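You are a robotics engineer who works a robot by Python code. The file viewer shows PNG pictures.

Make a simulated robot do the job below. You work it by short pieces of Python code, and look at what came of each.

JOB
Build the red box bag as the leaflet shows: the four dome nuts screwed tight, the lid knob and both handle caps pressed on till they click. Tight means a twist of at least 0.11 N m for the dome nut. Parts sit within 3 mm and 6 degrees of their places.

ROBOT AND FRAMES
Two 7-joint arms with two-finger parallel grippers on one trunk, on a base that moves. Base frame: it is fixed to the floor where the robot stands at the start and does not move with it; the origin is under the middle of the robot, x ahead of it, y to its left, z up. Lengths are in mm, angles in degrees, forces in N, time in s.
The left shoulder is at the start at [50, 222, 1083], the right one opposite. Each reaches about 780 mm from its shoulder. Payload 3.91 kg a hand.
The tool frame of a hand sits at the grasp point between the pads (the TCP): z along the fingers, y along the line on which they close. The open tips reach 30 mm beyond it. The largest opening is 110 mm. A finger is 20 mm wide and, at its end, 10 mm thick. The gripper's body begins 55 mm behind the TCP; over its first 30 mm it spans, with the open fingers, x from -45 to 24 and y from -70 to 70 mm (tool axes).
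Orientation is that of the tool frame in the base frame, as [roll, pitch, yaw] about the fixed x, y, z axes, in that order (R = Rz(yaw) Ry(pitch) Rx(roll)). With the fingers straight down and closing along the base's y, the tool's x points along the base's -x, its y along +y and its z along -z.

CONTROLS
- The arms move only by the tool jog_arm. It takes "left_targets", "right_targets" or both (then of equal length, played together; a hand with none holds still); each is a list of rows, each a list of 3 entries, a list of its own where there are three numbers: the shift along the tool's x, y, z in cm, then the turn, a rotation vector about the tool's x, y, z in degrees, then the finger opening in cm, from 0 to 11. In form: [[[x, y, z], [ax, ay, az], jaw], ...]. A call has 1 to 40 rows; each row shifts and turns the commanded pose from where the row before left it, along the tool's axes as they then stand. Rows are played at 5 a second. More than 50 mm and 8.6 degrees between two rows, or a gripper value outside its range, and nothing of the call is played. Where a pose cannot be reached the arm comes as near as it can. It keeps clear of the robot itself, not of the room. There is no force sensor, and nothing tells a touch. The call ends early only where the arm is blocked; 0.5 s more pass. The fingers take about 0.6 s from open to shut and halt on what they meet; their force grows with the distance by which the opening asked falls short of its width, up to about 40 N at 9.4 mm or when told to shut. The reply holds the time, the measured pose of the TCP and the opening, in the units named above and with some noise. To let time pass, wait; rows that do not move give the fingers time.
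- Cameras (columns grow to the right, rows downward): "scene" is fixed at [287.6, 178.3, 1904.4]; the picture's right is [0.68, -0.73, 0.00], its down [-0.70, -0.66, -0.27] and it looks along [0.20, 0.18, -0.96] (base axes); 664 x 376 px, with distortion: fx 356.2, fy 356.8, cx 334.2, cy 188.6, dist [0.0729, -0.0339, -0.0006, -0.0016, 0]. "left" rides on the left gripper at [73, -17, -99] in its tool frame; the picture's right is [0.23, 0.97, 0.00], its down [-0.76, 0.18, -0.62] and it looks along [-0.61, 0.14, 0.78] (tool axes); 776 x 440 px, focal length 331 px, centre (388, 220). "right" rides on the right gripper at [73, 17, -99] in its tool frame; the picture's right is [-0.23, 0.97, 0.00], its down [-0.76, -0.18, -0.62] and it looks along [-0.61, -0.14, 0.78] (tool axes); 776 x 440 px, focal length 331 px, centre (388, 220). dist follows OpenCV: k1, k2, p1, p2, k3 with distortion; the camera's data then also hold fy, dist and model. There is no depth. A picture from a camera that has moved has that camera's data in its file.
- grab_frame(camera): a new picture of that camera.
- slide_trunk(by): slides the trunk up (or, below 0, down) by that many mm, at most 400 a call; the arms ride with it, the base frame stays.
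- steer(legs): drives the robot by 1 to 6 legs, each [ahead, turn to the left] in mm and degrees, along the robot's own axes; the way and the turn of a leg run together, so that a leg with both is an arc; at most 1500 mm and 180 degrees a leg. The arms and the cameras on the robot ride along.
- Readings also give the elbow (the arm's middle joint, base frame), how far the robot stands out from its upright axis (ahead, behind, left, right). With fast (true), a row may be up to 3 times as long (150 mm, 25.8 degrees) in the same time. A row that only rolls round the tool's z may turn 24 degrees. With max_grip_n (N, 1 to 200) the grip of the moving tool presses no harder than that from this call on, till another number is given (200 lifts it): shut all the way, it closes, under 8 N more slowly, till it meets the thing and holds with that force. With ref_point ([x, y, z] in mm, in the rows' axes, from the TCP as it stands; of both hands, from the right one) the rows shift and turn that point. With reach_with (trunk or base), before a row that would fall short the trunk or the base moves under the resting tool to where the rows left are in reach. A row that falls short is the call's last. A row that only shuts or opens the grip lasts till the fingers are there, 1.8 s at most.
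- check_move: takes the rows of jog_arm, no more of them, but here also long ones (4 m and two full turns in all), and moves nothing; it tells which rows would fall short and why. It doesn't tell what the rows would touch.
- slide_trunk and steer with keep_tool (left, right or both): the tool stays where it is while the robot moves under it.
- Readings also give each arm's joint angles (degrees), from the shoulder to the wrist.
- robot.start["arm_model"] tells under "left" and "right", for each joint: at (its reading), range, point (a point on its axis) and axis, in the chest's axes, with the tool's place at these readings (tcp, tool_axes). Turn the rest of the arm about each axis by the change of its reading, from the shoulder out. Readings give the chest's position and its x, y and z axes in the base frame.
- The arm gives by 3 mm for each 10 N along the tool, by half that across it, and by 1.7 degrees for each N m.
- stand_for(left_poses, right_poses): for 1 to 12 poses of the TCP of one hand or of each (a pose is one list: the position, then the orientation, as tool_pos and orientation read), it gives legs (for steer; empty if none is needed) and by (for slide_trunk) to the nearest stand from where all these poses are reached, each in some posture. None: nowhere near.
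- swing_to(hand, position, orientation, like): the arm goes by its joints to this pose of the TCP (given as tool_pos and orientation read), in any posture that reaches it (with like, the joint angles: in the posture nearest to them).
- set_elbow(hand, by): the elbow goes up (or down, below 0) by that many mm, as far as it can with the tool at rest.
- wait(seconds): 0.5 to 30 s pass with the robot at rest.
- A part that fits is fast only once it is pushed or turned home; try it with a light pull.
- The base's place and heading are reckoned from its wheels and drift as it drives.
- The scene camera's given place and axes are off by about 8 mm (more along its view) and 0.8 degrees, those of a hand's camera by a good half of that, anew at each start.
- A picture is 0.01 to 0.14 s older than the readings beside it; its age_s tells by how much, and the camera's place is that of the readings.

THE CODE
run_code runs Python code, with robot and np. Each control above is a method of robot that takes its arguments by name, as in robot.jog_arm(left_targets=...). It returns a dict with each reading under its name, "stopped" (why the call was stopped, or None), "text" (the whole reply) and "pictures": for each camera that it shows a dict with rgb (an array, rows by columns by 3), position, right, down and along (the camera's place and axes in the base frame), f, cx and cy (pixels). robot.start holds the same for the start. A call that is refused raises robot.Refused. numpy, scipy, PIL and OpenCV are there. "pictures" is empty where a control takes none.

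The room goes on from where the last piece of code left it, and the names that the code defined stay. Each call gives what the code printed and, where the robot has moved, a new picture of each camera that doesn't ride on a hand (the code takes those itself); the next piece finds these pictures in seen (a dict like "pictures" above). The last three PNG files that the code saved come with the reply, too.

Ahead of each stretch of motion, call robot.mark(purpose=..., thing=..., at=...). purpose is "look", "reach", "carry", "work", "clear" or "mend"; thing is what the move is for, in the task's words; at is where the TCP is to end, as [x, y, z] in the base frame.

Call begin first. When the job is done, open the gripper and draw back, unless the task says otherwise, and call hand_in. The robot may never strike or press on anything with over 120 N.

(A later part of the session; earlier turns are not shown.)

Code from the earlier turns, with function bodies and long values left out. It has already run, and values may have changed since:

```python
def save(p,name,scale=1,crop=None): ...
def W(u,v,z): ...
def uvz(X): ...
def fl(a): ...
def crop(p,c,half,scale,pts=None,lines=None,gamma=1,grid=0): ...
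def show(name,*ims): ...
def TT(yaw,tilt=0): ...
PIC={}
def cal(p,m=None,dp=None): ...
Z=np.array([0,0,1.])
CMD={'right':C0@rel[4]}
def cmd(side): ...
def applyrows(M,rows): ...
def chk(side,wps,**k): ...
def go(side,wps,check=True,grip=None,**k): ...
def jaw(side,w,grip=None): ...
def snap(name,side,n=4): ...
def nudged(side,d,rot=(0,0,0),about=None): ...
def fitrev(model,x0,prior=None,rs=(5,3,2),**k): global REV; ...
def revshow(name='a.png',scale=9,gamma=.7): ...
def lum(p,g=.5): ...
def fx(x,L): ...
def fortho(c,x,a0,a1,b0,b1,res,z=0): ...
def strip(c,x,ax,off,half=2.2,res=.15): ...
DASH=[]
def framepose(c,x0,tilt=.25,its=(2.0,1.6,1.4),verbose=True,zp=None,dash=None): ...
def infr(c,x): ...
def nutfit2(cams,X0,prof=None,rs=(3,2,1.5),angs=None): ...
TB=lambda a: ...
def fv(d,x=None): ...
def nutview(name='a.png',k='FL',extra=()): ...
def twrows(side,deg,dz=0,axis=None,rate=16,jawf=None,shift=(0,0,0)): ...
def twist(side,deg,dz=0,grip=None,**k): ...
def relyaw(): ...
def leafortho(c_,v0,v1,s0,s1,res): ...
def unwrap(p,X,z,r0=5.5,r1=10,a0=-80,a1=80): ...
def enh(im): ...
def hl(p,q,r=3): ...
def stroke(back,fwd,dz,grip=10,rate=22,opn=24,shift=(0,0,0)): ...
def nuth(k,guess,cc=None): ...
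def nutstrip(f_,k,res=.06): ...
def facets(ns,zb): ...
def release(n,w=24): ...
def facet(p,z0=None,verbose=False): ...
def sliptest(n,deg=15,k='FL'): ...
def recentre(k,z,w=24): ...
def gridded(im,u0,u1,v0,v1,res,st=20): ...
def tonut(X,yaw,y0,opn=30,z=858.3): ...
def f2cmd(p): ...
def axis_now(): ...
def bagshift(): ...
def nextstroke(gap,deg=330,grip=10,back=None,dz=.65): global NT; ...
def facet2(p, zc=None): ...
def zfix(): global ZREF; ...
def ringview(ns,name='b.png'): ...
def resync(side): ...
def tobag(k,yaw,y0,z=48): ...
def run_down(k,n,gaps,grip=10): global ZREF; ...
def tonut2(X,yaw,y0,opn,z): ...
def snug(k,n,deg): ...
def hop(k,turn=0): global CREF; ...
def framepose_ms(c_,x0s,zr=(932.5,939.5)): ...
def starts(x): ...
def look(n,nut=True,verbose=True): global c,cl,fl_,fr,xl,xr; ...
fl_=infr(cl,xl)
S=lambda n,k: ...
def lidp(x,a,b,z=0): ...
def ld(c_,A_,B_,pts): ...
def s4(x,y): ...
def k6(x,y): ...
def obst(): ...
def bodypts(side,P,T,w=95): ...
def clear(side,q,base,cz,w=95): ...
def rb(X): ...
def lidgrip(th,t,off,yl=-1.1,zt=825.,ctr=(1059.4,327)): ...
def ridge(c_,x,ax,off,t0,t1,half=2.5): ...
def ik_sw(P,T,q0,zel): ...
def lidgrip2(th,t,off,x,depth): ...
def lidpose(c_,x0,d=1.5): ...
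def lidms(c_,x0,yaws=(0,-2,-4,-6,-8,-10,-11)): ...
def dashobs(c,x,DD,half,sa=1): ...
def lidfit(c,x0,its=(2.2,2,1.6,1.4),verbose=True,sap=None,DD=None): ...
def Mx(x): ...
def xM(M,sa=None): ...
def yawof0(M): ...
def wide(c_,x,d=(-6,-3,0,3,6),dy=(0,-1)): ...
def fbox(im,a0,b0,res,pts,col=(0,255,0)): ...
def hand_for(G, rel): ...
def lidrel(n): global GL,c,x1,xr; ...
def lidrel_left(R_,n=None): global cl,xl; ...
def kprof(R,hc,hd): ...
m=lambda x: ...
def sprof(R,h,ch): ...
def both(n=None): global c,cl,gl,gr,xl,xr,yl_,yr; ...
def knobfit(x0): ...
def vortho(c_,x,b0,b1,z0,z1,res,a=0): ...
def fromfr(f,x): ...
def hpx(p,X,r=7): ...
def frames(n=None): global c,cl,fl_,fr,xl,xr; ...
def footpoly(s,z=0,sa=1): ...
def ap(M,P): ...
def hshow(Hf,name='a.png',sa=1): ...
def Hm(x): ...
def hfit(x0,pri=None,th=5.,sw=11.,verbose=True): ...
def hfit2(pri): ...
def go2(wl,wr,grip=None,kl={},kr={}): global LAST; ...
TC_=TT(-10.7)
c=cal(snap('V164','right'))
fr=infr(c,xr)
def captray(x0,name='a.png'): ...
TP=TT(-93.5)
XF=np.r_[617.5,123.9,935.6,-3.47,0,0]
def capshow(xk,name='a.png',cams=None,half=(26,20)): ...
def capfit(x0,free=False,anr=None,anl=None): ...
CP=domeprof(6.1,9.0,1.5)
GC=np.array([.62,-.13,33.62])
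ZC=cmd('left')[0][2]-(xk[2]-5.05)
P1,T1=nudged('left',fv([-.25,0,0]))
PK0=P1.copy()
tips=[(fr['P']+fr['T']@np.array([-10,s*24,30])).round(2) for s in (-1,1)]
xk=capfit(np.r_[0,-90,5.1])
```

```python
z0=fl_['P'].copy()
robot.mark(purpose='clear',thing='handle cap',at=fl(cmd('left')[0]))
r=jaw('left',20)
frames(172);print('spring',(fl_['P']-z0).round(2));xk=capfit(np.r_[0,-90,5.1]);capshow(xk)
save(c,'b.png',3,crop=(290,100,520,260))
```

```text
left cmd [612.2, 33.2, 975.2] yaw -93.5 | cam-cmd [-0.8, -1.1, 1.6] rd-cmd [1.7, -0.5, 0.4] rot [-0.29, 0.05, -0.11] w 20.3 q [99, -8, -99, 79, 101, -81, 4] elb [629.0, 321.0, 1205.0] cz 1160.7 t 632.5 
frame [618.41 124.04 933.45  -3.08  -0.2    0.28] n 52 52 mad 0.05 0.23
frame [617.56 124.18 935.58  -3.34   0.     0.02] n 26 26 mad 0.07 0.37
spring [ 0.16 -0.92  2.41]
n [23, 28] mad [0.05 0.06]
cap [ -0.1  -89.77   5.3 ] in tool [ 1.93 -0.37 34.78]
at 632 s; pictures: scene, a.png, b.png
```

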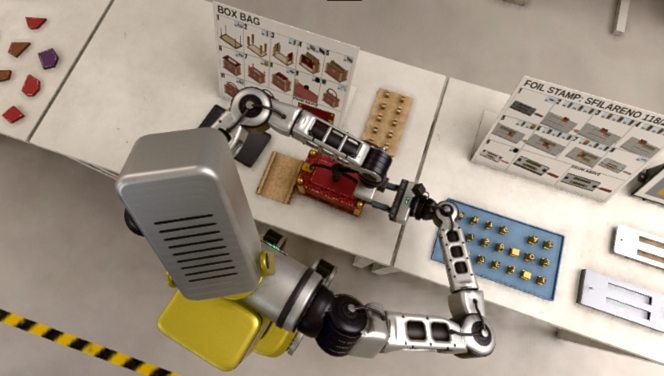

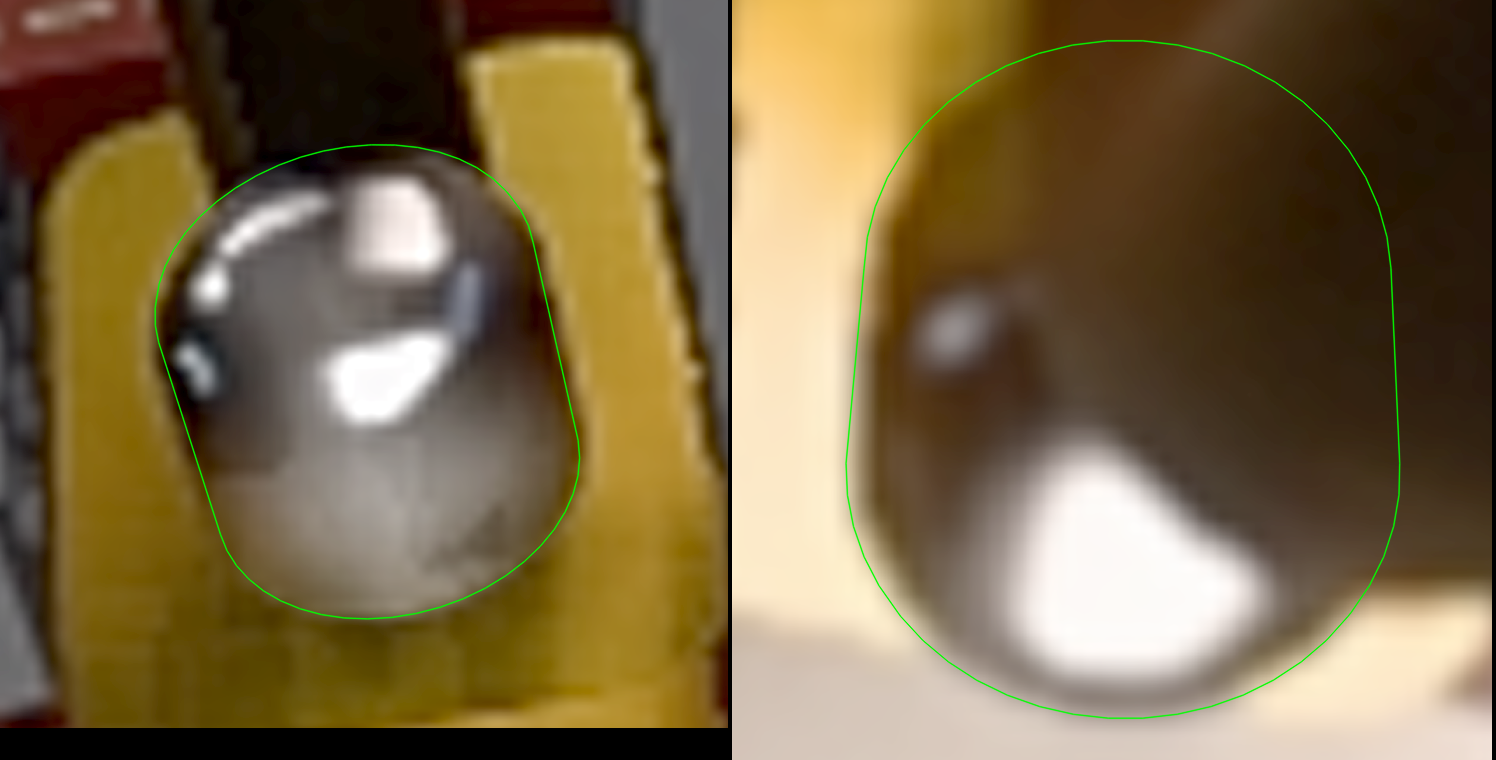

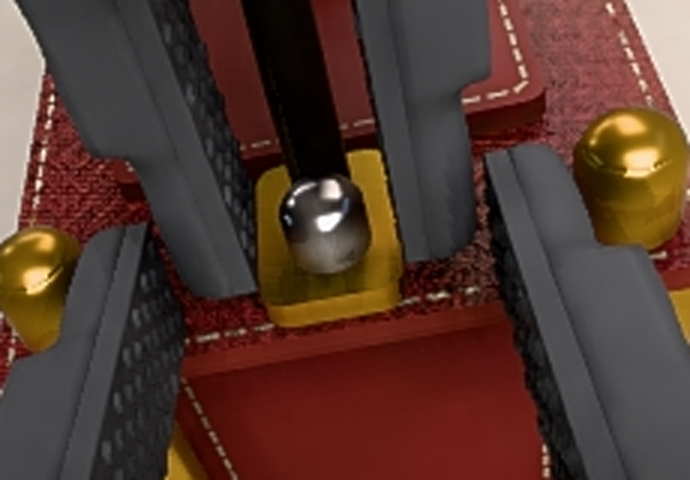

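```python
Pl,Tl=cmd('left');P0,T0=cmd('right')
wl=[(Pl+W(0,-1,22),Tl,20,11),(Pl+W(0,-1,82),Tl,22,30),(W(630,170,1075),TT(-78),24),(W(680,380,1045),TT(-45),24),(W(724,535,950),TT(-16),24),(W(730.5,549.6,882),TC_,24,25)]
XFr=np.r_[618.4,124.0,935.2,-3.15,0,0];Tr_=TT(-93.15,-62)
Ph=fx(XFr,[0,-32,12])-Tr_@np.array([-10,0,30])-W(0,.5,1)
wr=[(P0+W(0,-1,8),T0,47,2),(P0+W(0,0,26),TT(-93.2,-73),44,8),(Ph+W(0,-22,10),TT(-93.15,-65),41,8),(Ph,Tr_,41,8)]
robot.mark(purpose='reach',thing='handle cap',at=fl(W(730.5,549.6,856)))
rl=chk('left',wl,smooth=1,ang=8.3)[0];rr=chk('right',wr,smooth=1,ang=2)[0]
M1,M2=CMD['left'],CMD['right']
for i in range(len(rl)):
    M1=applyrows(M1,rl[i:i+1]);M2=applyrows(M2,rr[i:i+1]) if i<len(rr) else M2
    if i<14: print(i,uvz(M1[:3,3]).round(),uvz(M2[:3,3]).round(),'Rcam',uvz(M2[:3,3]+M2[:3,:3]@np.array([76,14,-96])).round())
```

```text
0 [612.  33. 982.] [612.  -0. 950.] Rcam [ 621.  -74. 1048.]
1 [612.  32. 994.] [612.  -0. 951.] Rcam [ 621.  -74. 1050.]
2 [ 612.   32. 1013.] [612.  -1. 953.] Rcam [ 621.  -74. 1052.]
3 [ 613.   36. 1038.] [612.  -1. 956.] Rcam [ 621.  -75. 1054.]
4 [ 615.   54. 1056.] [612.  -1. 960.] Rcam [ 621.  -74. 1059.]
5 [ 619.   87. 1064.] [612.  -0. 967.] Rcam [ 622.  -72. 1067.]
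6 [ 624.  126. 1069.] [612.   2. 973.] Rcam [ 622.  -68. 1074.]
7 [ 630.  164. 1072.] [612.   8. 975.] Rcam [ 622.  -60. 1078.]
8 [ 638.  202. 1070.] [613.  16. 976.] Rcam [ 623.  -50. 1080.]
9 [ 647.  240. 1065.] [613.  23. 977.] Rcam [ 624.  -40. 1082.]
10 [ 656.  278. 1060.] [614.  31. 977.] Rcam [ 625.  -30. 1084.]
11 [ 665.  316. 1054.] [615.  39. 978.] Rcam [ 625.  -20. 1086.]
12 [ 674.  353. 1048.] [615.  46. 978.] Rcam [ 626.  -10. 1087.]
13 [ 683.  389. 1036.] [615.  54. 976.] Rcam [ 626.   -1. 1087.]
at 632 s; pictures: scene
```

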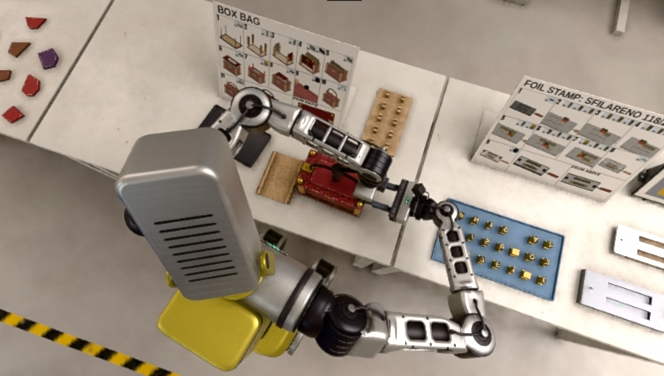

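```python
r=go2(wl,wr,grip=200,kl=dict(smooth=1,ang=8.3),kr=dict(smooth=1,ang=2))
cl=cal(snap('L173','left'));c=cal(snap('V173','right'));save(cl,'b.png',1.5);save(c,'c.png',1.5)
CP0=CP;xc=captray([731.,549.4,823.3])
xr=framepose_ms(c,starts(XFr+np.array([0,0,1,0,0,0])),(930,945));fr=infr(c,xr);print([(fr['P']+fr['T']@np.array([-10,s*21,30])).round(2) for s in (-1,1)])
```

```text
left cmd [730.5, 549.6, 882.0] yaw -10.7 | cam-cmd [1.1, 0.5, -0.9] rd-cmd [3.3, 0.3, -0.1] rot [-0.31, 0.21, 0.16] w 24.2 q [93, 76, -110, 101, 88, -73, 26] elb [497.0, 697.0, 1160.0] cz 1160.8 t 637.2 
right cmd [615.4, 69.8, 969.1] yaw -93.2 | cam-cmd [1.4, 0.8, 1.4] rd-cmd [-0.6, -0.7, 1.6] rot [0.21, -0.14, 0.04] w 41.1 q [61, 59, -74, 112, -51, 50, -70] elb [375.0, -268.0, 1084.0] cz 1160.8 t 637.2 
n [41] mad [0.23]
[732.77 549.51 823.3 ] in tool [-1.25  0.2  58.46]
frame [617.88 124.2  935.93  -3.22  -0.1    0.23] n 70 70 mad 0.03 0.07
[array([-20.27, -32.66,  10.92]), array([ 21.72, -32.59,  11.15])]
at 637 s; pictures: scene, b.png, c.png, a.png
```

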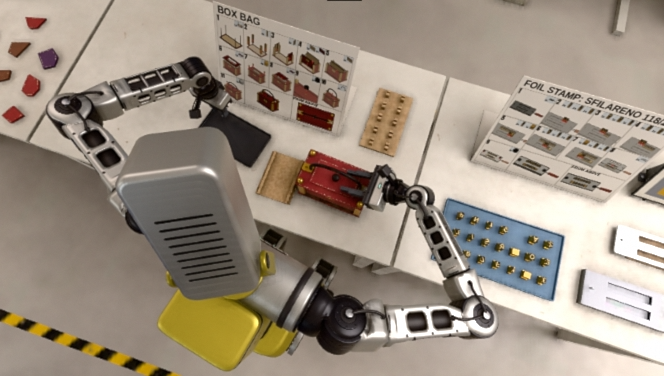

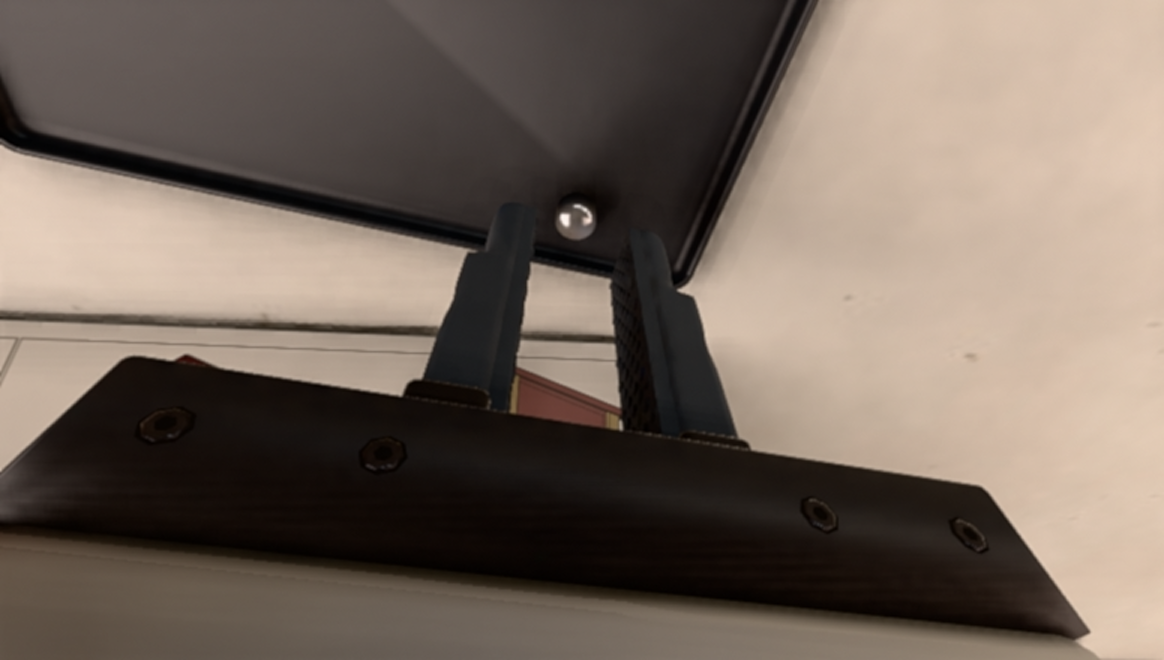

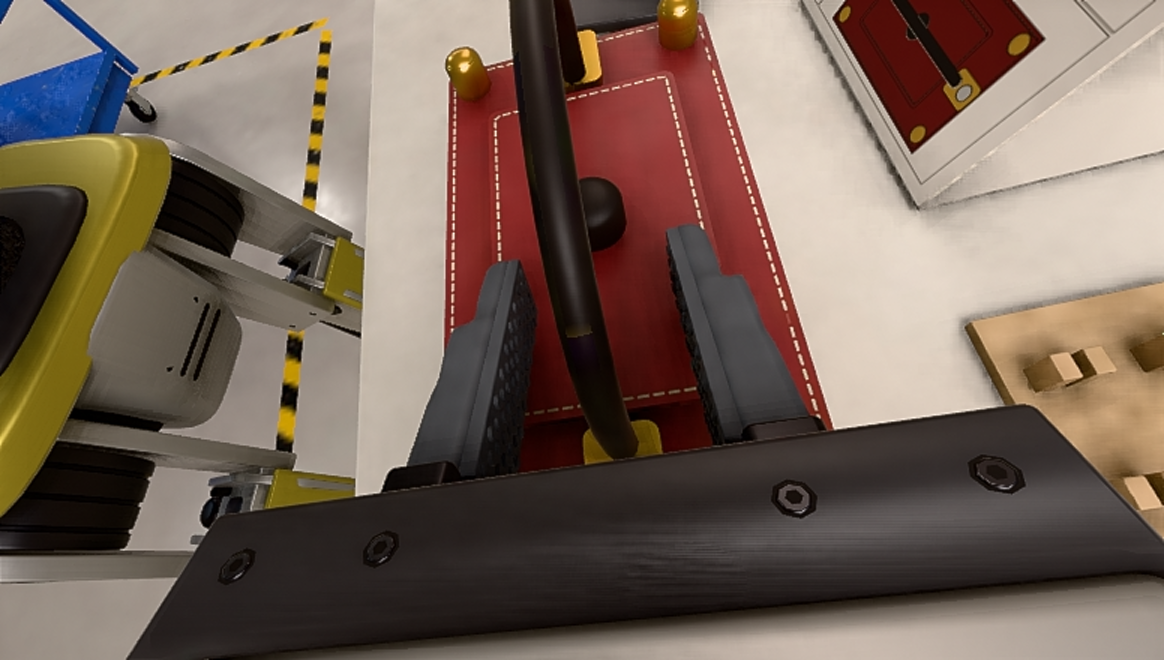

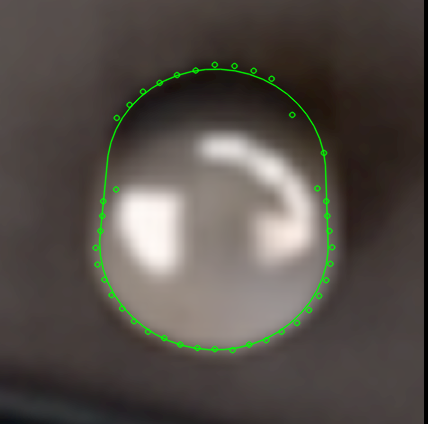

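```python
r=go('left',[(*nudged('left',(0,.2,-25.8)),21,11)])
cl=cal(snap('L174','left'));xc=captray(xc)
t_=cl['T'].T@(W(*xc)-cl['P'])
if abs(t_[1])<1.5 and -3<t_[0]<.3 and 32<t_[2]<34.6:
    r=jaw('left',0,grip=16);cl=cal(snap('L175','left'));print(r['left_gripper_width'])
    show('b.png',crop(PIC['L166'],(383,165),30,10,gamma=.6,grid=10),crop(cl,(383,165),30,10,gamma=.6,grid=10))
```

```text
left cmd [730.5, 549.8, 856.2] yaw -10.7 | cam-cmd [0.8, -0.7, 0.7] rd-cmd [0.8, -0.6, -0.1] rot [0.05, 0.06, 0.12] w 21.0 q [91, 74, -114, 100, 86, -68, 26] elb [506.0, 693.0, 1156.0] cz 1160.8 t 638.2 
n [39] mad [0.28]
[732.67 550.2  823.3 ] in tool [-1.65  1.01 33.02]
left cmd [730.5, 549.8, 856.2] yaw -10.7 | cam-cmd [0.8, -0.7, 0.6] rd-cmd [0.9, -0.7, -0.2] rot [0.06, 0.06, 0.11] w 12.0 q [91, 74, -114, 100, 86, -68, 26] elb [506.0, 693.0, 1156.0] cz 1160.8 t 639.1 
12.0
at 639 s; pictures: scene, a.png, b.png
```

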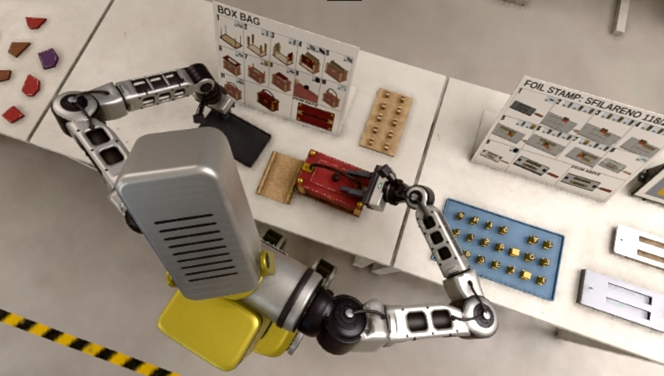

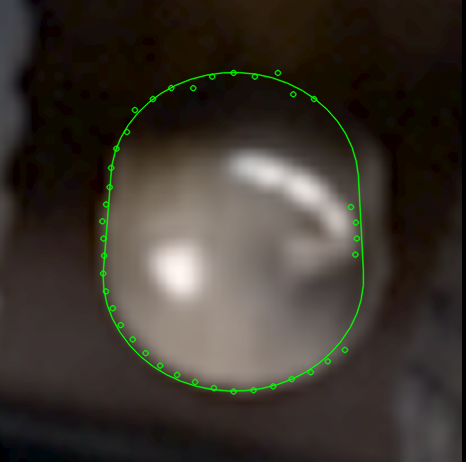

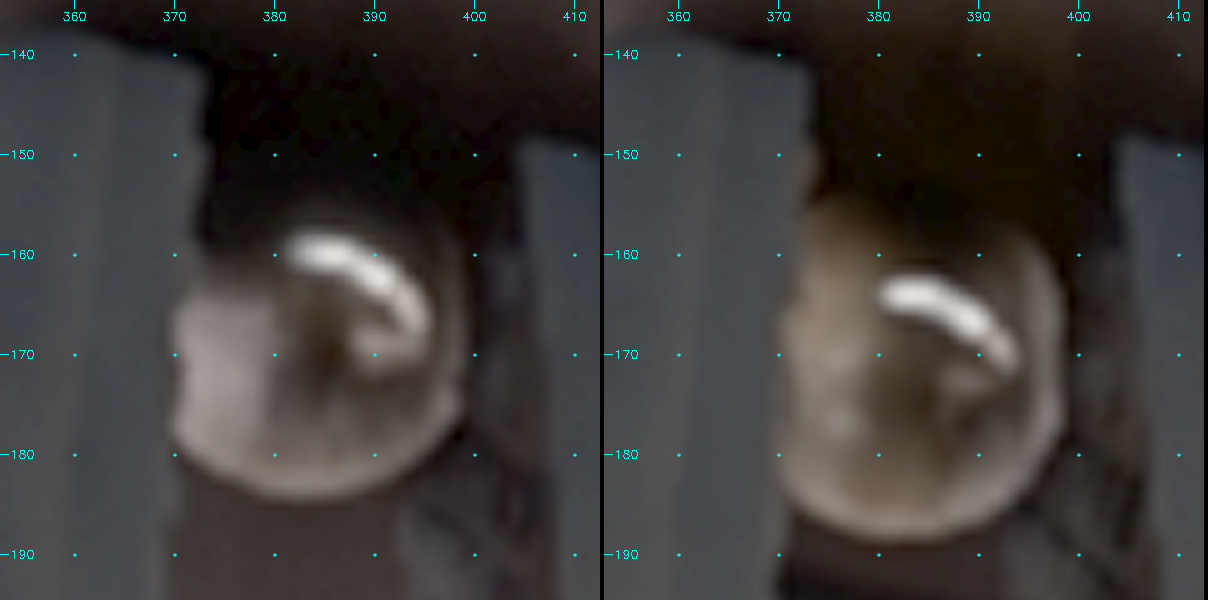

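```python
GC2=np.array([-1.5,-.13,33.3])
P0,T0=cmd('left');tg=fx(XF,[0,90,17])-TP@GC2;a=uvz(tg);print(a)
robot.mark(purpose='carry',thing='handle cap',at=fl(tg-Z*12))
wl=[(P0+Z*16,T0,None,12),(W(724,535,935),TT(-18)),(W(680,400,1005),TT(-52)),(W(632,265,1012),TT(-88)),(W(a[0]+1,a[1]+10,1002),TP,None,25),(tg,TP,None,10)]
r=go('left',wl,smooth=1,ang=8.3)
cl=cal(snap('L176','left'));c=cal(snap('V176','right'));xl=framepose_ms(cl,starts(XF+np.array([1,1,1,.3,0,0])),(930,945));frames()
xk=fl_['P']+fl_['T']@GC2;print(xk.round(2),np.degrees(fl_['T'][:2,2]).round(2))
save(cl,'b.png',1.5);save(c,'c.png',1.5);capshow(xk)
```

```text
[623.17 215.22 985.9 ]
left cmd [623.2, 215.2, 985.9] yaw -93.5 | cam-cmd [0.6, 0.2, 1.3] rd-cmd [0.6, -0.5, 0.8] rot [-0.13, -0.14, 0.07] w 11.9 q [102, 27, -100, 116, 98, -82, 4] elb [640.0, 503.0, 1215.0] cz 1159.2 t 643.0 
frame [617.1  128.09 936.43  -3.42  -0.03   0.04] n 26 26 mad 0.03 0.09
frame [617.95 124.12 936.58  -3.2   -0.08   0.26] n 71 70 mad 0.04 0.06
frame [617.1  128.1  936.43  -3.42  -0.03   0.04] n 26 26 mad 0.03 0.08
[ 1.09 85.67 16.73] [ 0.16 -0.07]
at 643 s; pictures: scene, b.png, c.png, a.png
```

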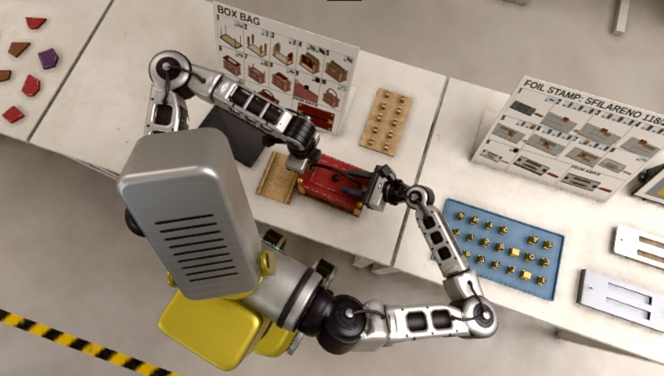

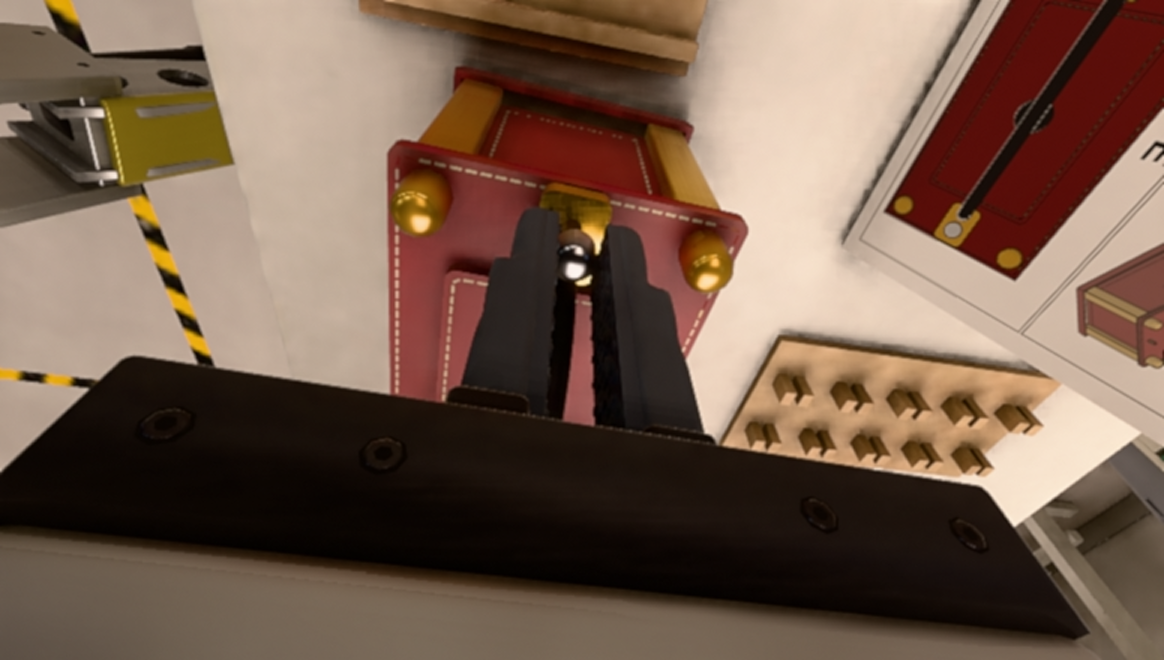

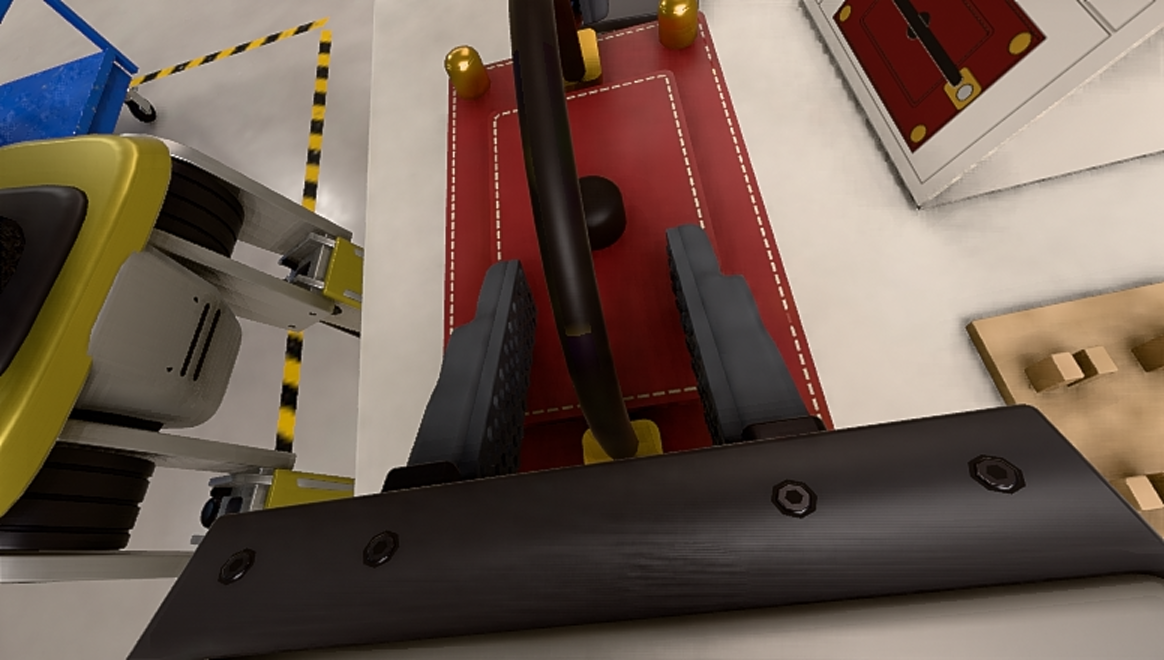

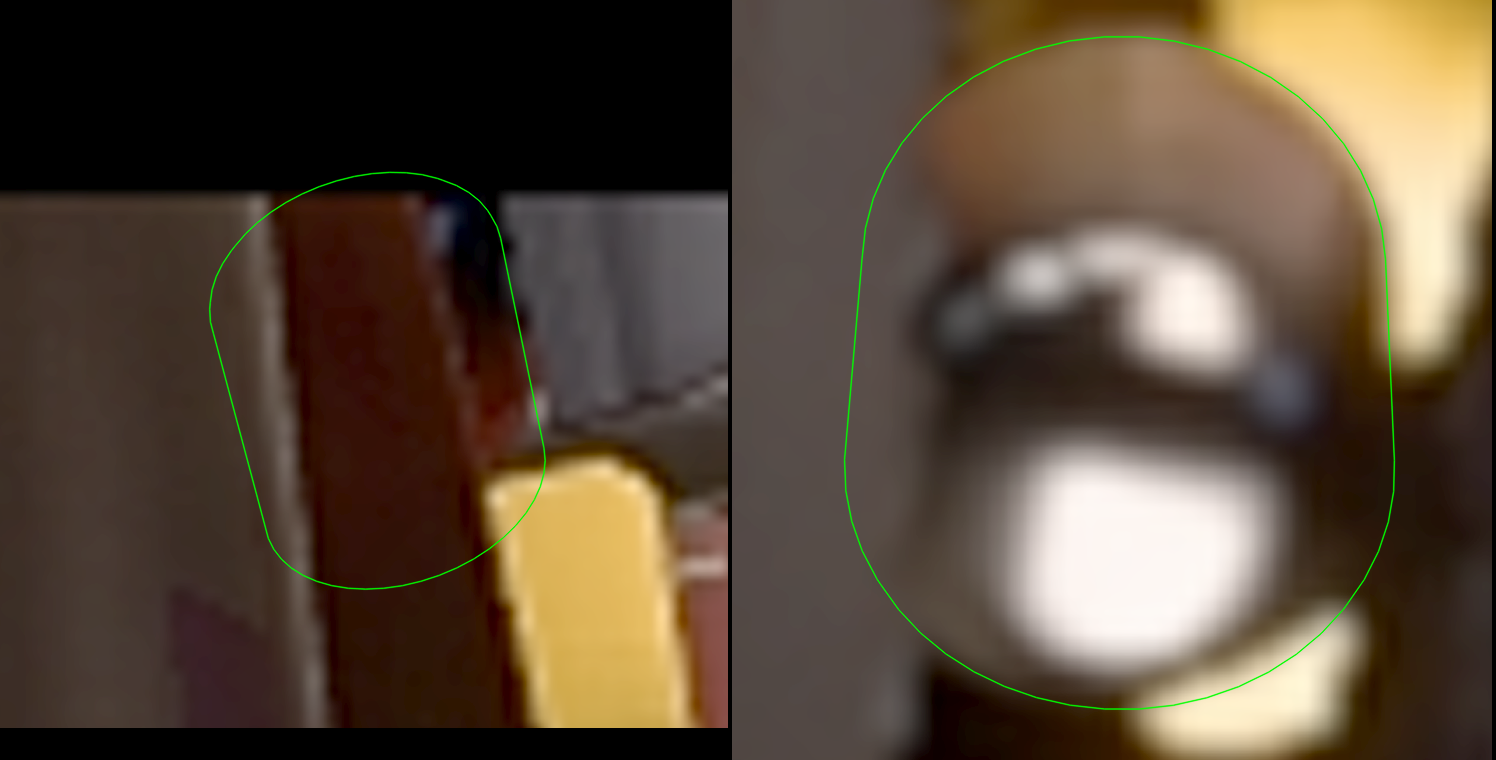

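```python
def lfit(x0):
    xs=[np.r_[x0[0]+a,x0[1]+b,x0[2]+z,x0[3],0,0] for a in (-1,0,1) for b in (-1,0,1) for z in (-1,1)]
    return framepose_ms(cl,xs,(930,945))
xl=lfit(np.r_[617,123.6,936.4,-3.42]);fl_=infr(cl,xl)
print(len([o for o in dashobs(cl,xl,DASH,1.4) if o[2][0]==1]),'end dashes')
xk=fl_['P']+fl_['T']@GC2;print(xk.round(2))
# in-hand offset of cap 2 relative to cap 1, from the same dark-background arcs at the two picks
def toolview(p):
    d=dict(p);d['position']=p['T'].T@(p['position']-p['P'])
    for k in ['right','down','along']: d[k]=p['T'].T@p[k]
    return d
res=[]
for n,z in (('L166',33.62),('L175',33.3)):
    p=toolview(cal(PIC[n]));g=lum(p,.5)
    x=fitrev(lambda x:[(p,g,(np.array([x[0],x[1],z]),CP,-Z),dict(ang=lambda t:62<t<128,pol=-1,n=120))],[0.6 if z>33.5 else -1.5,0],rs=(2.5,1.5,1.2),thr=1.5);res.append(x);print(n,x.round(2))
p=toolview(cl);g=lum(p,1);gb=p['rgb'][...,2].astype(float)
x=fitrev(lambda x:[(p,g,(np.array([x[0],x[1],33.3]),CP,-Z),dict(ang=lambda t:48<t<84 or 288<t<325,pol=1,n=120))],[-1.5,0],rs=(2.5,1.5,1.2),thr=1.5);print('now',x.round(2));revshow('b.png',scale=12)
capshow(xk)
```

```text
frame [616.86 123.58 936.42  -3.41   0.     0.1 ] n 43 43 mad 0.05 0.22
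17 end dashes
[ 1.06 90.2  16.7 ]
n [22] mad [0.02]
L166 [0.17 0.  ]
n [22] mad [0.03]
L175 [-1.73  0.11]
n [24] mad [0.12]
now [-1.35 -0.33]
at 643 s; pictures: b.png, a.png
```

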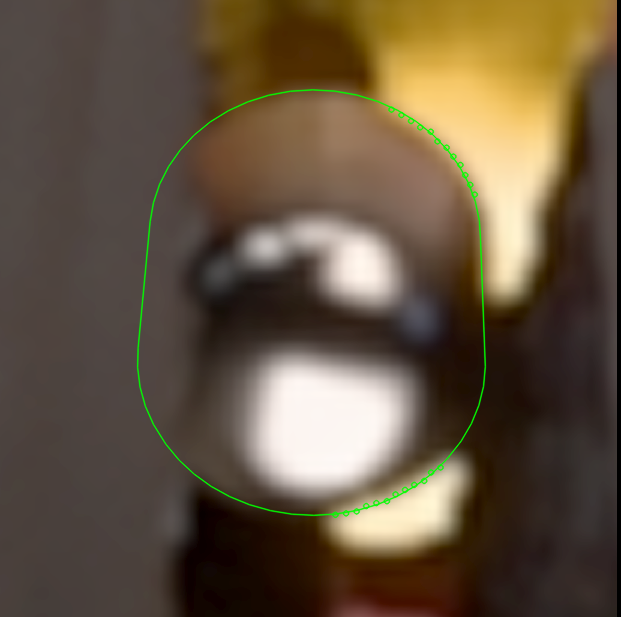

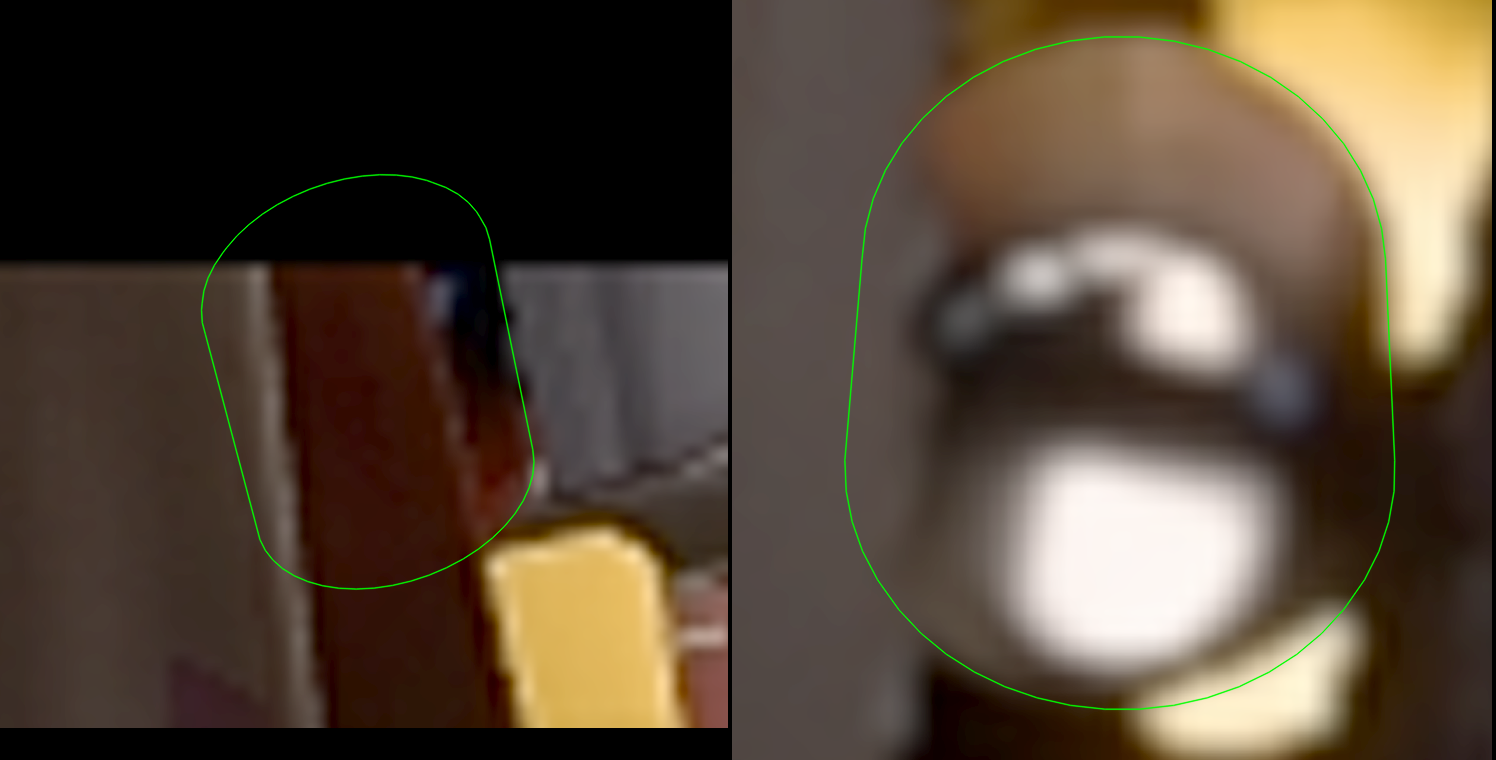

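```python
GC2=np.array([-1.2,-.13,33.1]);xk=fl_['P']+fl_['T']@GC2
robot.mark(purpose='work',thing='handle cap',at=fl(cmd('left')[0]-Z*12))
r=go('left',[(*nudged('left',fv([-xk[0]*.85,(90-xk[1])*.85,11-xk[2]])),None,3)])
def lview(n):
    global cl,xl,fl_,xk
    cl=cal(snap('L%d'%n,'left'));xl=lfit(np.r_[617,123.7,xl[2],-3.42]);fl_=infr(cl,xl);xk=fl_['P']+fl_['T']@GC2;print('cap',xk.round(2))
lview(177)
```

```text
left cmd [622.2, 214.8, 980.0] yaw -93.5 | cam-cmd [-1.4, 0.7, 1.1] rd-cmd [0.4, -0.4, 0.9] rot [-0.22, -0.18, -0.04] w 11.9 q [102, 27, -100, 116, 97, -81, 5] elb [645.0, 500.0, 1212.0] cz 1159.2 t 643.6 
frame [617.15 123.09 936.11  -3.41  -0.01   0.14] n 42 41 mad 0.05 0.2
cap [-0.64 90.63 11.31]
at 644 s; pictures: scene
```

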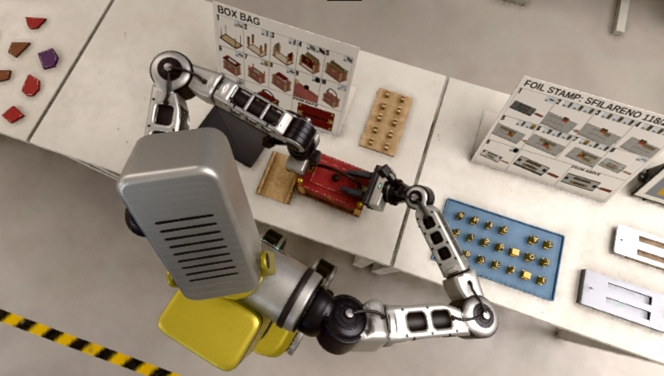

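```python
ZC=cmd('left')[0][2]-(xk[2]-5.05);print('contact cmd z',ZC)
P1,T1=nudged('left',fv([.5,-.55,-.7]))
r=go('left',[(P1,T1,None,1),(P1-Z*2.5,T1,None,2)])
lview(178);capshow(xk)
```

```text
contact cmd z 973.7331333607757
left cmd [622.7, 214.3, 976.8] yaw -93.5 | cam-cmd [-0.7, 2.0, 2.3] rd-cmd [-0.4, 0.8, 1.9] rot [-0.12, -0.14, -0.05] w 11.9 q [102, 27, -100, 116, 97, -81, 5] elb [645.0, 501.0, 1213.0] cz 1159.2 t 644.8 
frame [616.95 124.05 936.17  -3.42  -0.     0.06] n 40 40 mad 0.04 0.2
cap [ 0.01 89.8   8.57]
at 645 s; pictures: scene, a.png
```

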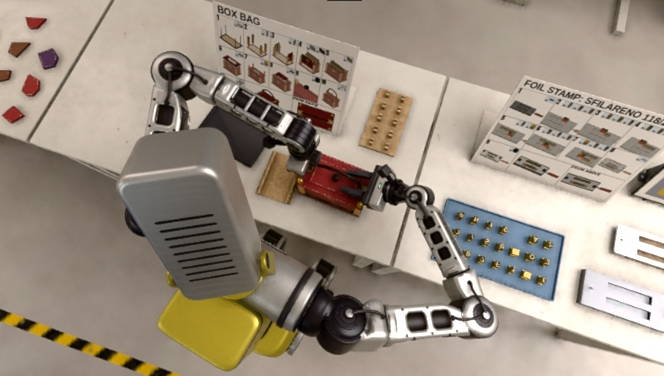

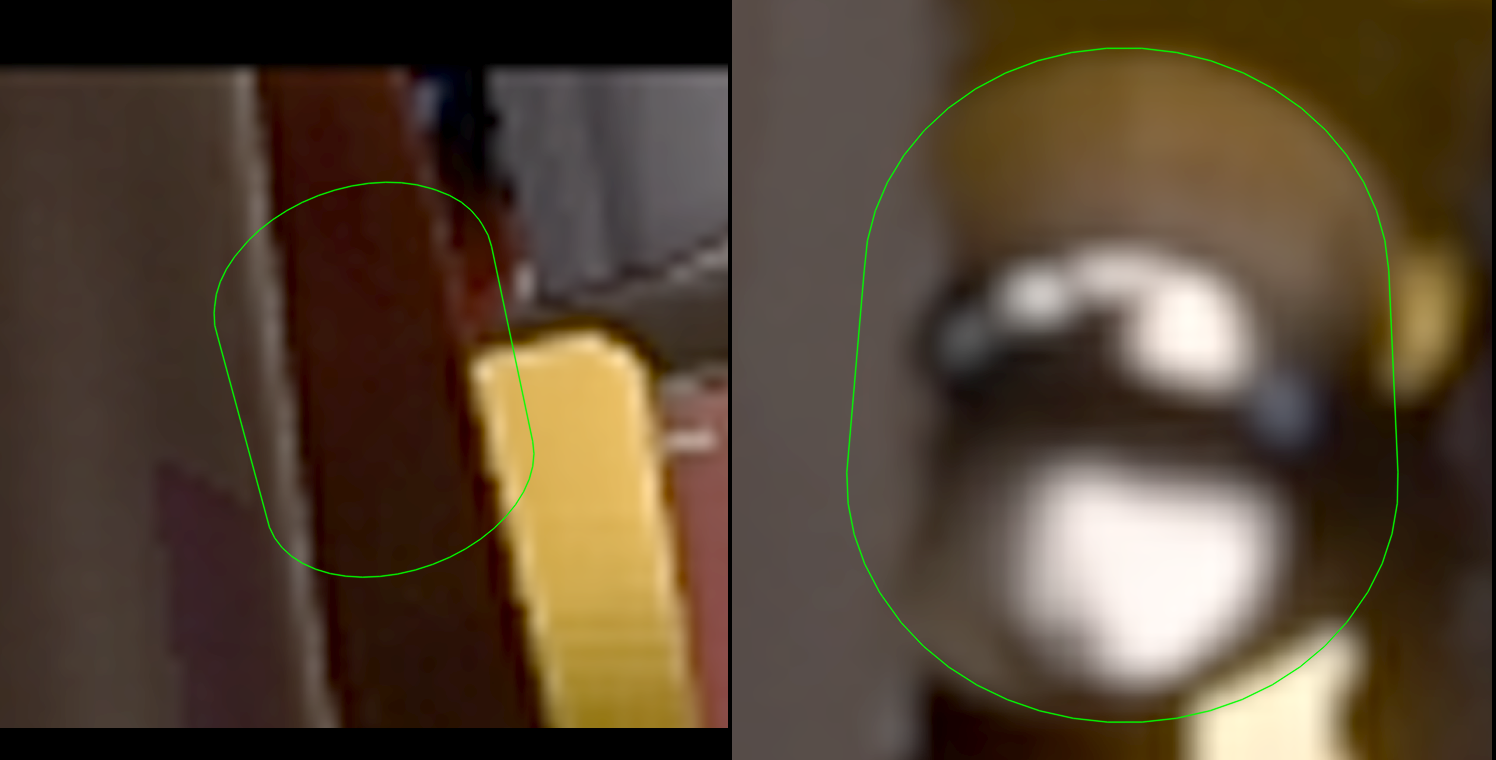

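```python
P1,T1=nudged('left',fv([0,.1,0]));P1[2]=ZC-.2;PK0=P1.copy()
r=go('left',[(P1-Z*6.8,T1,None,2)])
lview(179)
c=cal(snap('V179','right'));xr=framepose_ms(c,[xr],(930,945));fr=infr(c,xr)
def capfitL(x0,zfix=None):
    gl_=lum(fl_,.5);gb=fr['rgb'].astype(float)
    x=fitrev(lambda x:[(fl_,gl_,(np.array([x[0],90,x[1]]),CP),dict(ang=lambda t:48<t<80,pol=1,n=120)),(fl_,fl_['rgb'][...,2].astype(float)**.5*16,(np.array([x[0],90,x[1]]),CP),dict(ang=lambda t:250<t<310,pol=-1,n=120))],[x0[0],x0[2]],prior=lambda x:[x[0]/.2],rs=(2.5,1.5,1.2),thr=1.5)
    x=np.array([x[0],90,x[1]]);print('cap on axis',x.round(2),'in tool',(fl_['T'].T@(x-fl_['P'])).round(2));return x
xk2=capfitL([0,90,5]);capshow(xk2)
print([(fr['P']+fr['T']@np.array([-10,s*21,30])).round(2) for s in (-1,1)])
```

```text
left cmd [622.7, 214.4, 966.7] yaw -93.5 | cam-cmd [-0.5, -0.0, 6.0] rd-cmd [-0.6, 1.1, 4.0] rot [-0.26, -0.39, 0.08] w 12.1 q [101, 27, -101, 116, 96, -80, 5] elb [642.0, 501.0, 1209.0] cz 1159.6 t 646.4 
frame [617.23 123.52 932.56  -3.32   0.01   0.04] n 39 39 mad 0.06 0.27
cap [-0.04 89.98  3.49]
frame [618.74 123.72 935.57  -3.2   -0.07   0.29] n 70 70 mad 0.03 0.08
n [10, 20] mad [0.25 0.15]
cap on axis [-0.12 90.    4.61] in tool [-1.18 -0.2  31.98]
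[array([-21.18, -32.21,  11.26]), array([ 20.82, -32.15,  11.55])]
at 646 s; pictures: scene, a.png
```

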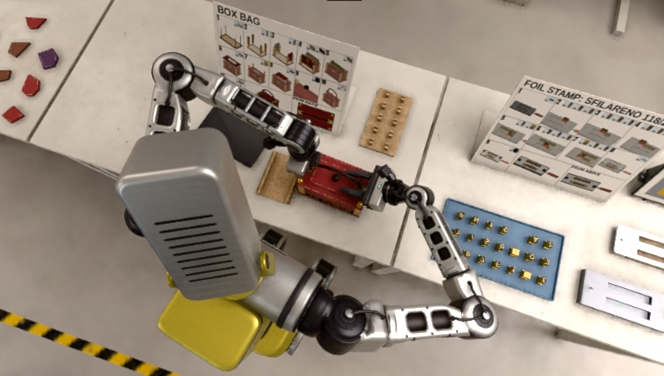

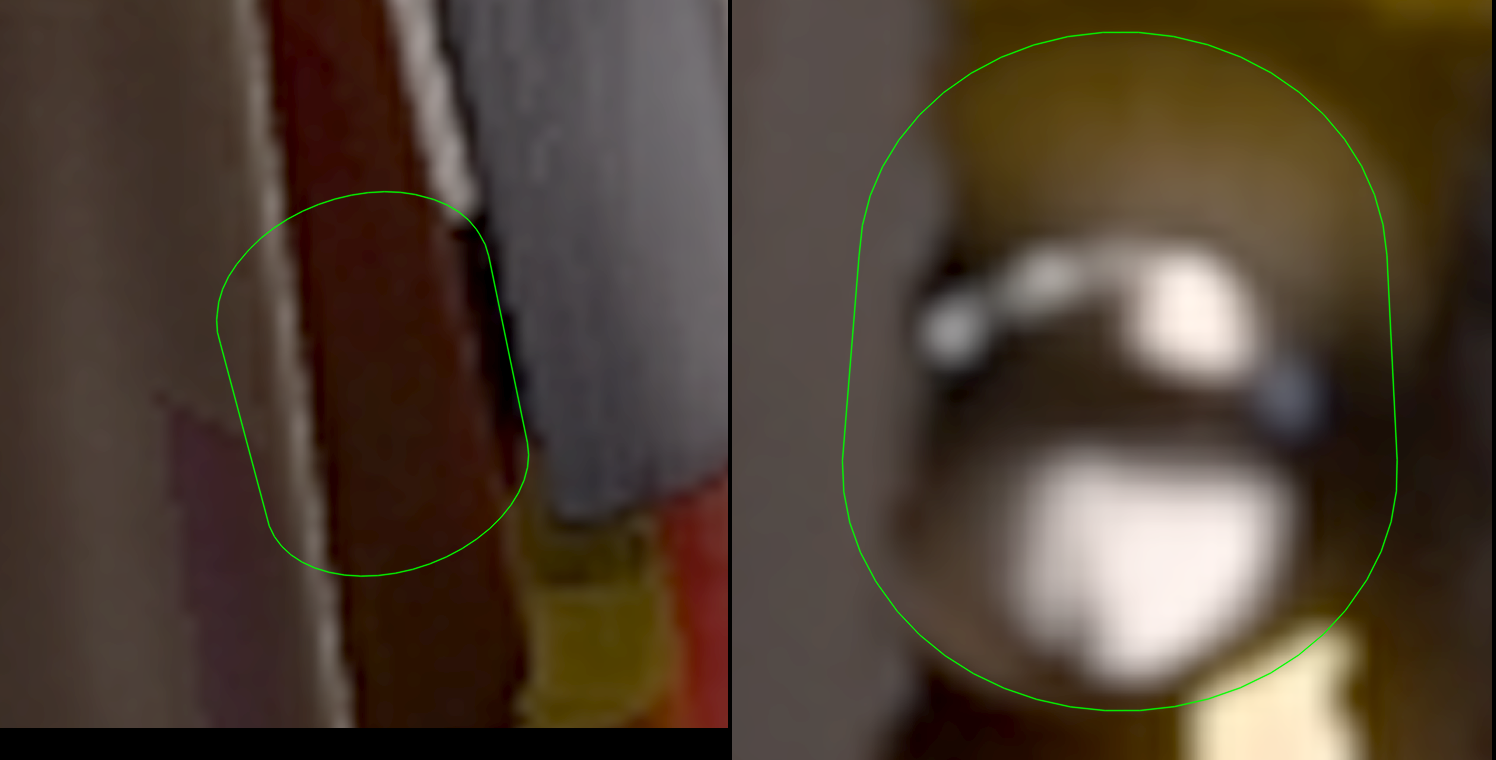

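```python
P1=PK0.copy();P1[2]=972.2
r=go2([(P1,None,None,2)],[(*nudged('right',(0,0,-10.6)),None,3.5)])
r=go('left',[(P1+Z*2.2,None,None,1.5)])
xl[2]=936.5;lview(180);xk2=capfitL([0,90,5])
c=cal(snap('V180','right'));xr=framepose_ms(c,starts(xr),(930,945));fr=infr(c,xr)
print([(fr['P']+fr['T']@np.array([-10,s*21,30])).round(2) for s in (-1,1)],'L tcp',fl_['P'].round(2));capshow(xk2)
```

```text
left cmd [622.7, 214.4, 972.2] yaw -93.5 | cam-cmd [-0.6, -0.1, 0.8] rd-cmd [-0.9, 1.0, -1.3] rot [-0.28, -0.29, 0.04] w 11.9 q [101, 27, -101, 116, 96, -80, 5] elb [642.0, 501.0, 1209.0] cz 1159.7 t 647.7 
right cmd [615.4, 69.8, 958.5] yaw -93.2 | cam-cmd [0.8, 0.3, 5.0] rd-cmd [-1.4, 1.4, 4.9] rot [0.59, -0.15, 0.07] w 41.1 q [60, 59, -74, 112, -51, 50, -71] elb [374.0, -271.0, 1078.0] cz 1159.7 t 647.7 
left cmd [622.7, 214.4, 974.4] yaw -93.5 | cam-cmd [0.2, 1.3, -2.8] rd-cmd [-0.2, 1.2, -3.8] rot [-0.07, -0.1, 0.06] w 11.9 q [101, 27, -101, 116, 96, -80, 5] elb [642.0, 501.0, 1209.0] cz 1159.5 t 648.4 
frame [617.21 124.   936.62  -3.51  -0.01   0.02] n 35 35 mad 0.08 0.73
cap [-0.14 89.91  3.01]
n [10, 20] mad [0.23 0.19]
cap on axis [-0.04 90.    4.97] in tool [-1.11 -0.03 31.14]
frame [618.06 123.83 933.54  -3.29  -0.04   0.15] n 71 70 mad 0.05 0.29
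[array([-20.82, -31.76,   4.59]), array([ 21.18, -31.62,   4.77])] L tcp [-0.07 91.13 36.11]
at 648 s; pictures: scene, a.png
```

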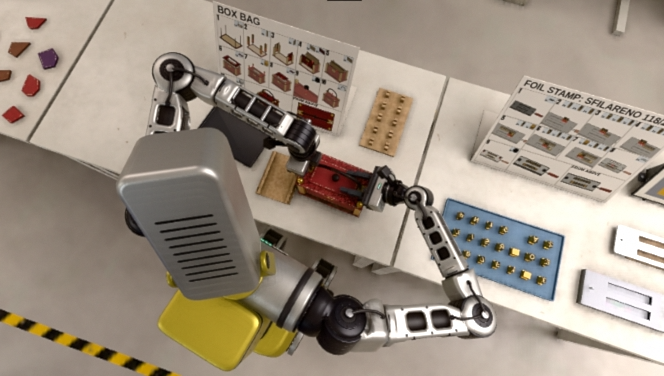

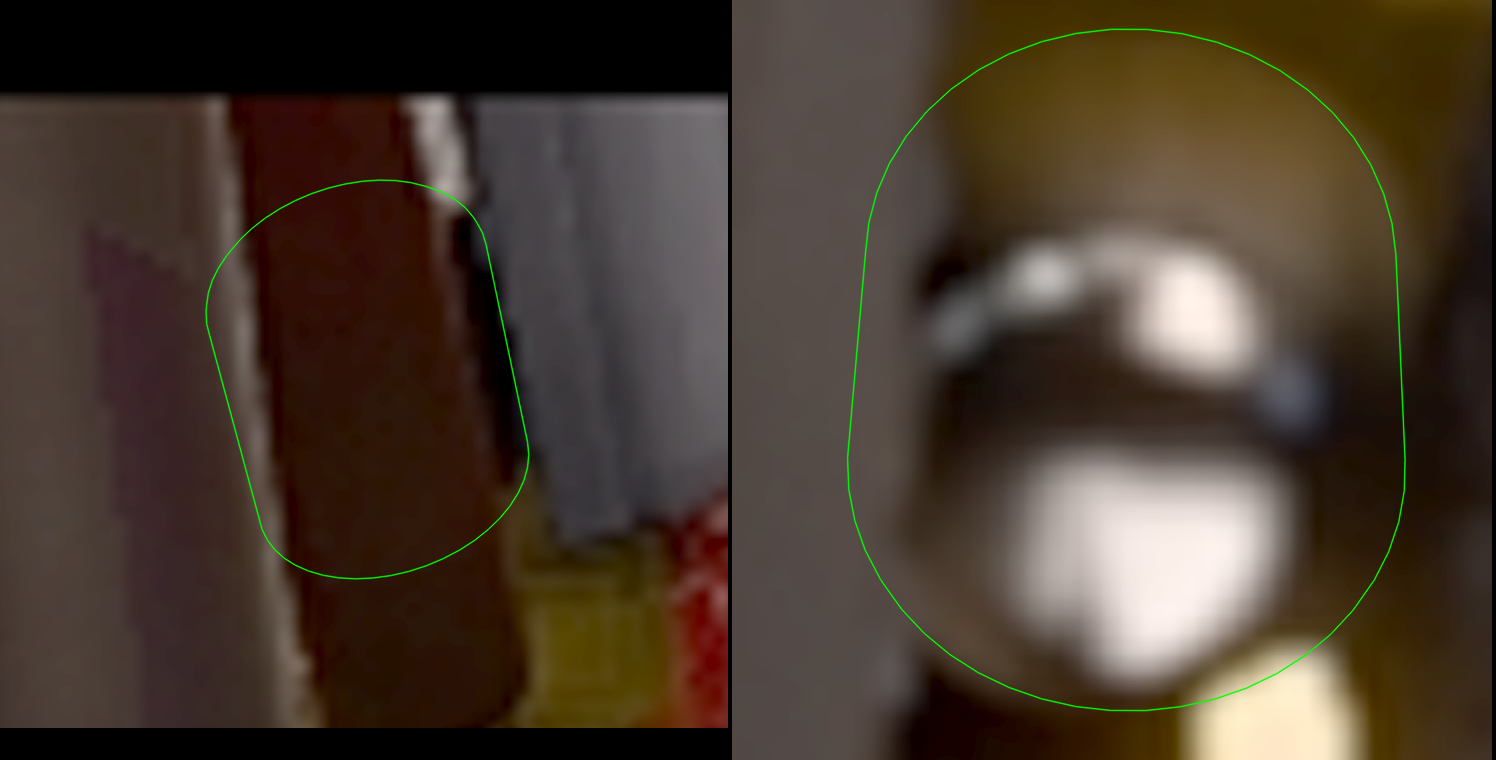

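```python
z0=fl_['P'].copy()
robot.mark(purpose='clear',thing='handle cap',at=fl(cmd('left')[0]))
r=jaw('left',24)
xl[2]=936;lview(181);print('spring',(fl_['P']-z0).round(2));xk2=capfitL([0,90,5])
c=cal(snap('V181','right'));xr=framepose_ms(c,starts(xr),(930,945));fr=infr(c,xr);capshow(xk2)
save(cl,'b.png',3,crop=(240,30,520,230))
```

```text
left cmd [622.7, 214.4, 974.4] yaw -93.5 | cam-cmd [0.5, 0.8, 1.8] rd-cmd [1.3, -0.0, 0.5] rot [-0.15, -0.11, -0.01] w 23.7 q [101, 27, -100, 116, 96, -81, 5] elb [647.0, 499.0, 1209.0] cz 1159.7 t 649.1 
frame [617.44 123.85 934.99  -3.49  -0.06   0.02] n 36 36 mad 0.11 0.57
cap [ 0.15 89.59  6.94]
spring [ 0.28 -0.31  3.93]
n [9, 17] mad [0.13 0.07]
cap on axis [-0.41 90.    5.69] in tool [-0.79 -0.69 34.36]
frame [618.39 124.06 933.46  -3.33  -0.07   0.26] n 70 70 mad 0.04 0.3
at 649 s; pictures: scene, a.png, b.png
```

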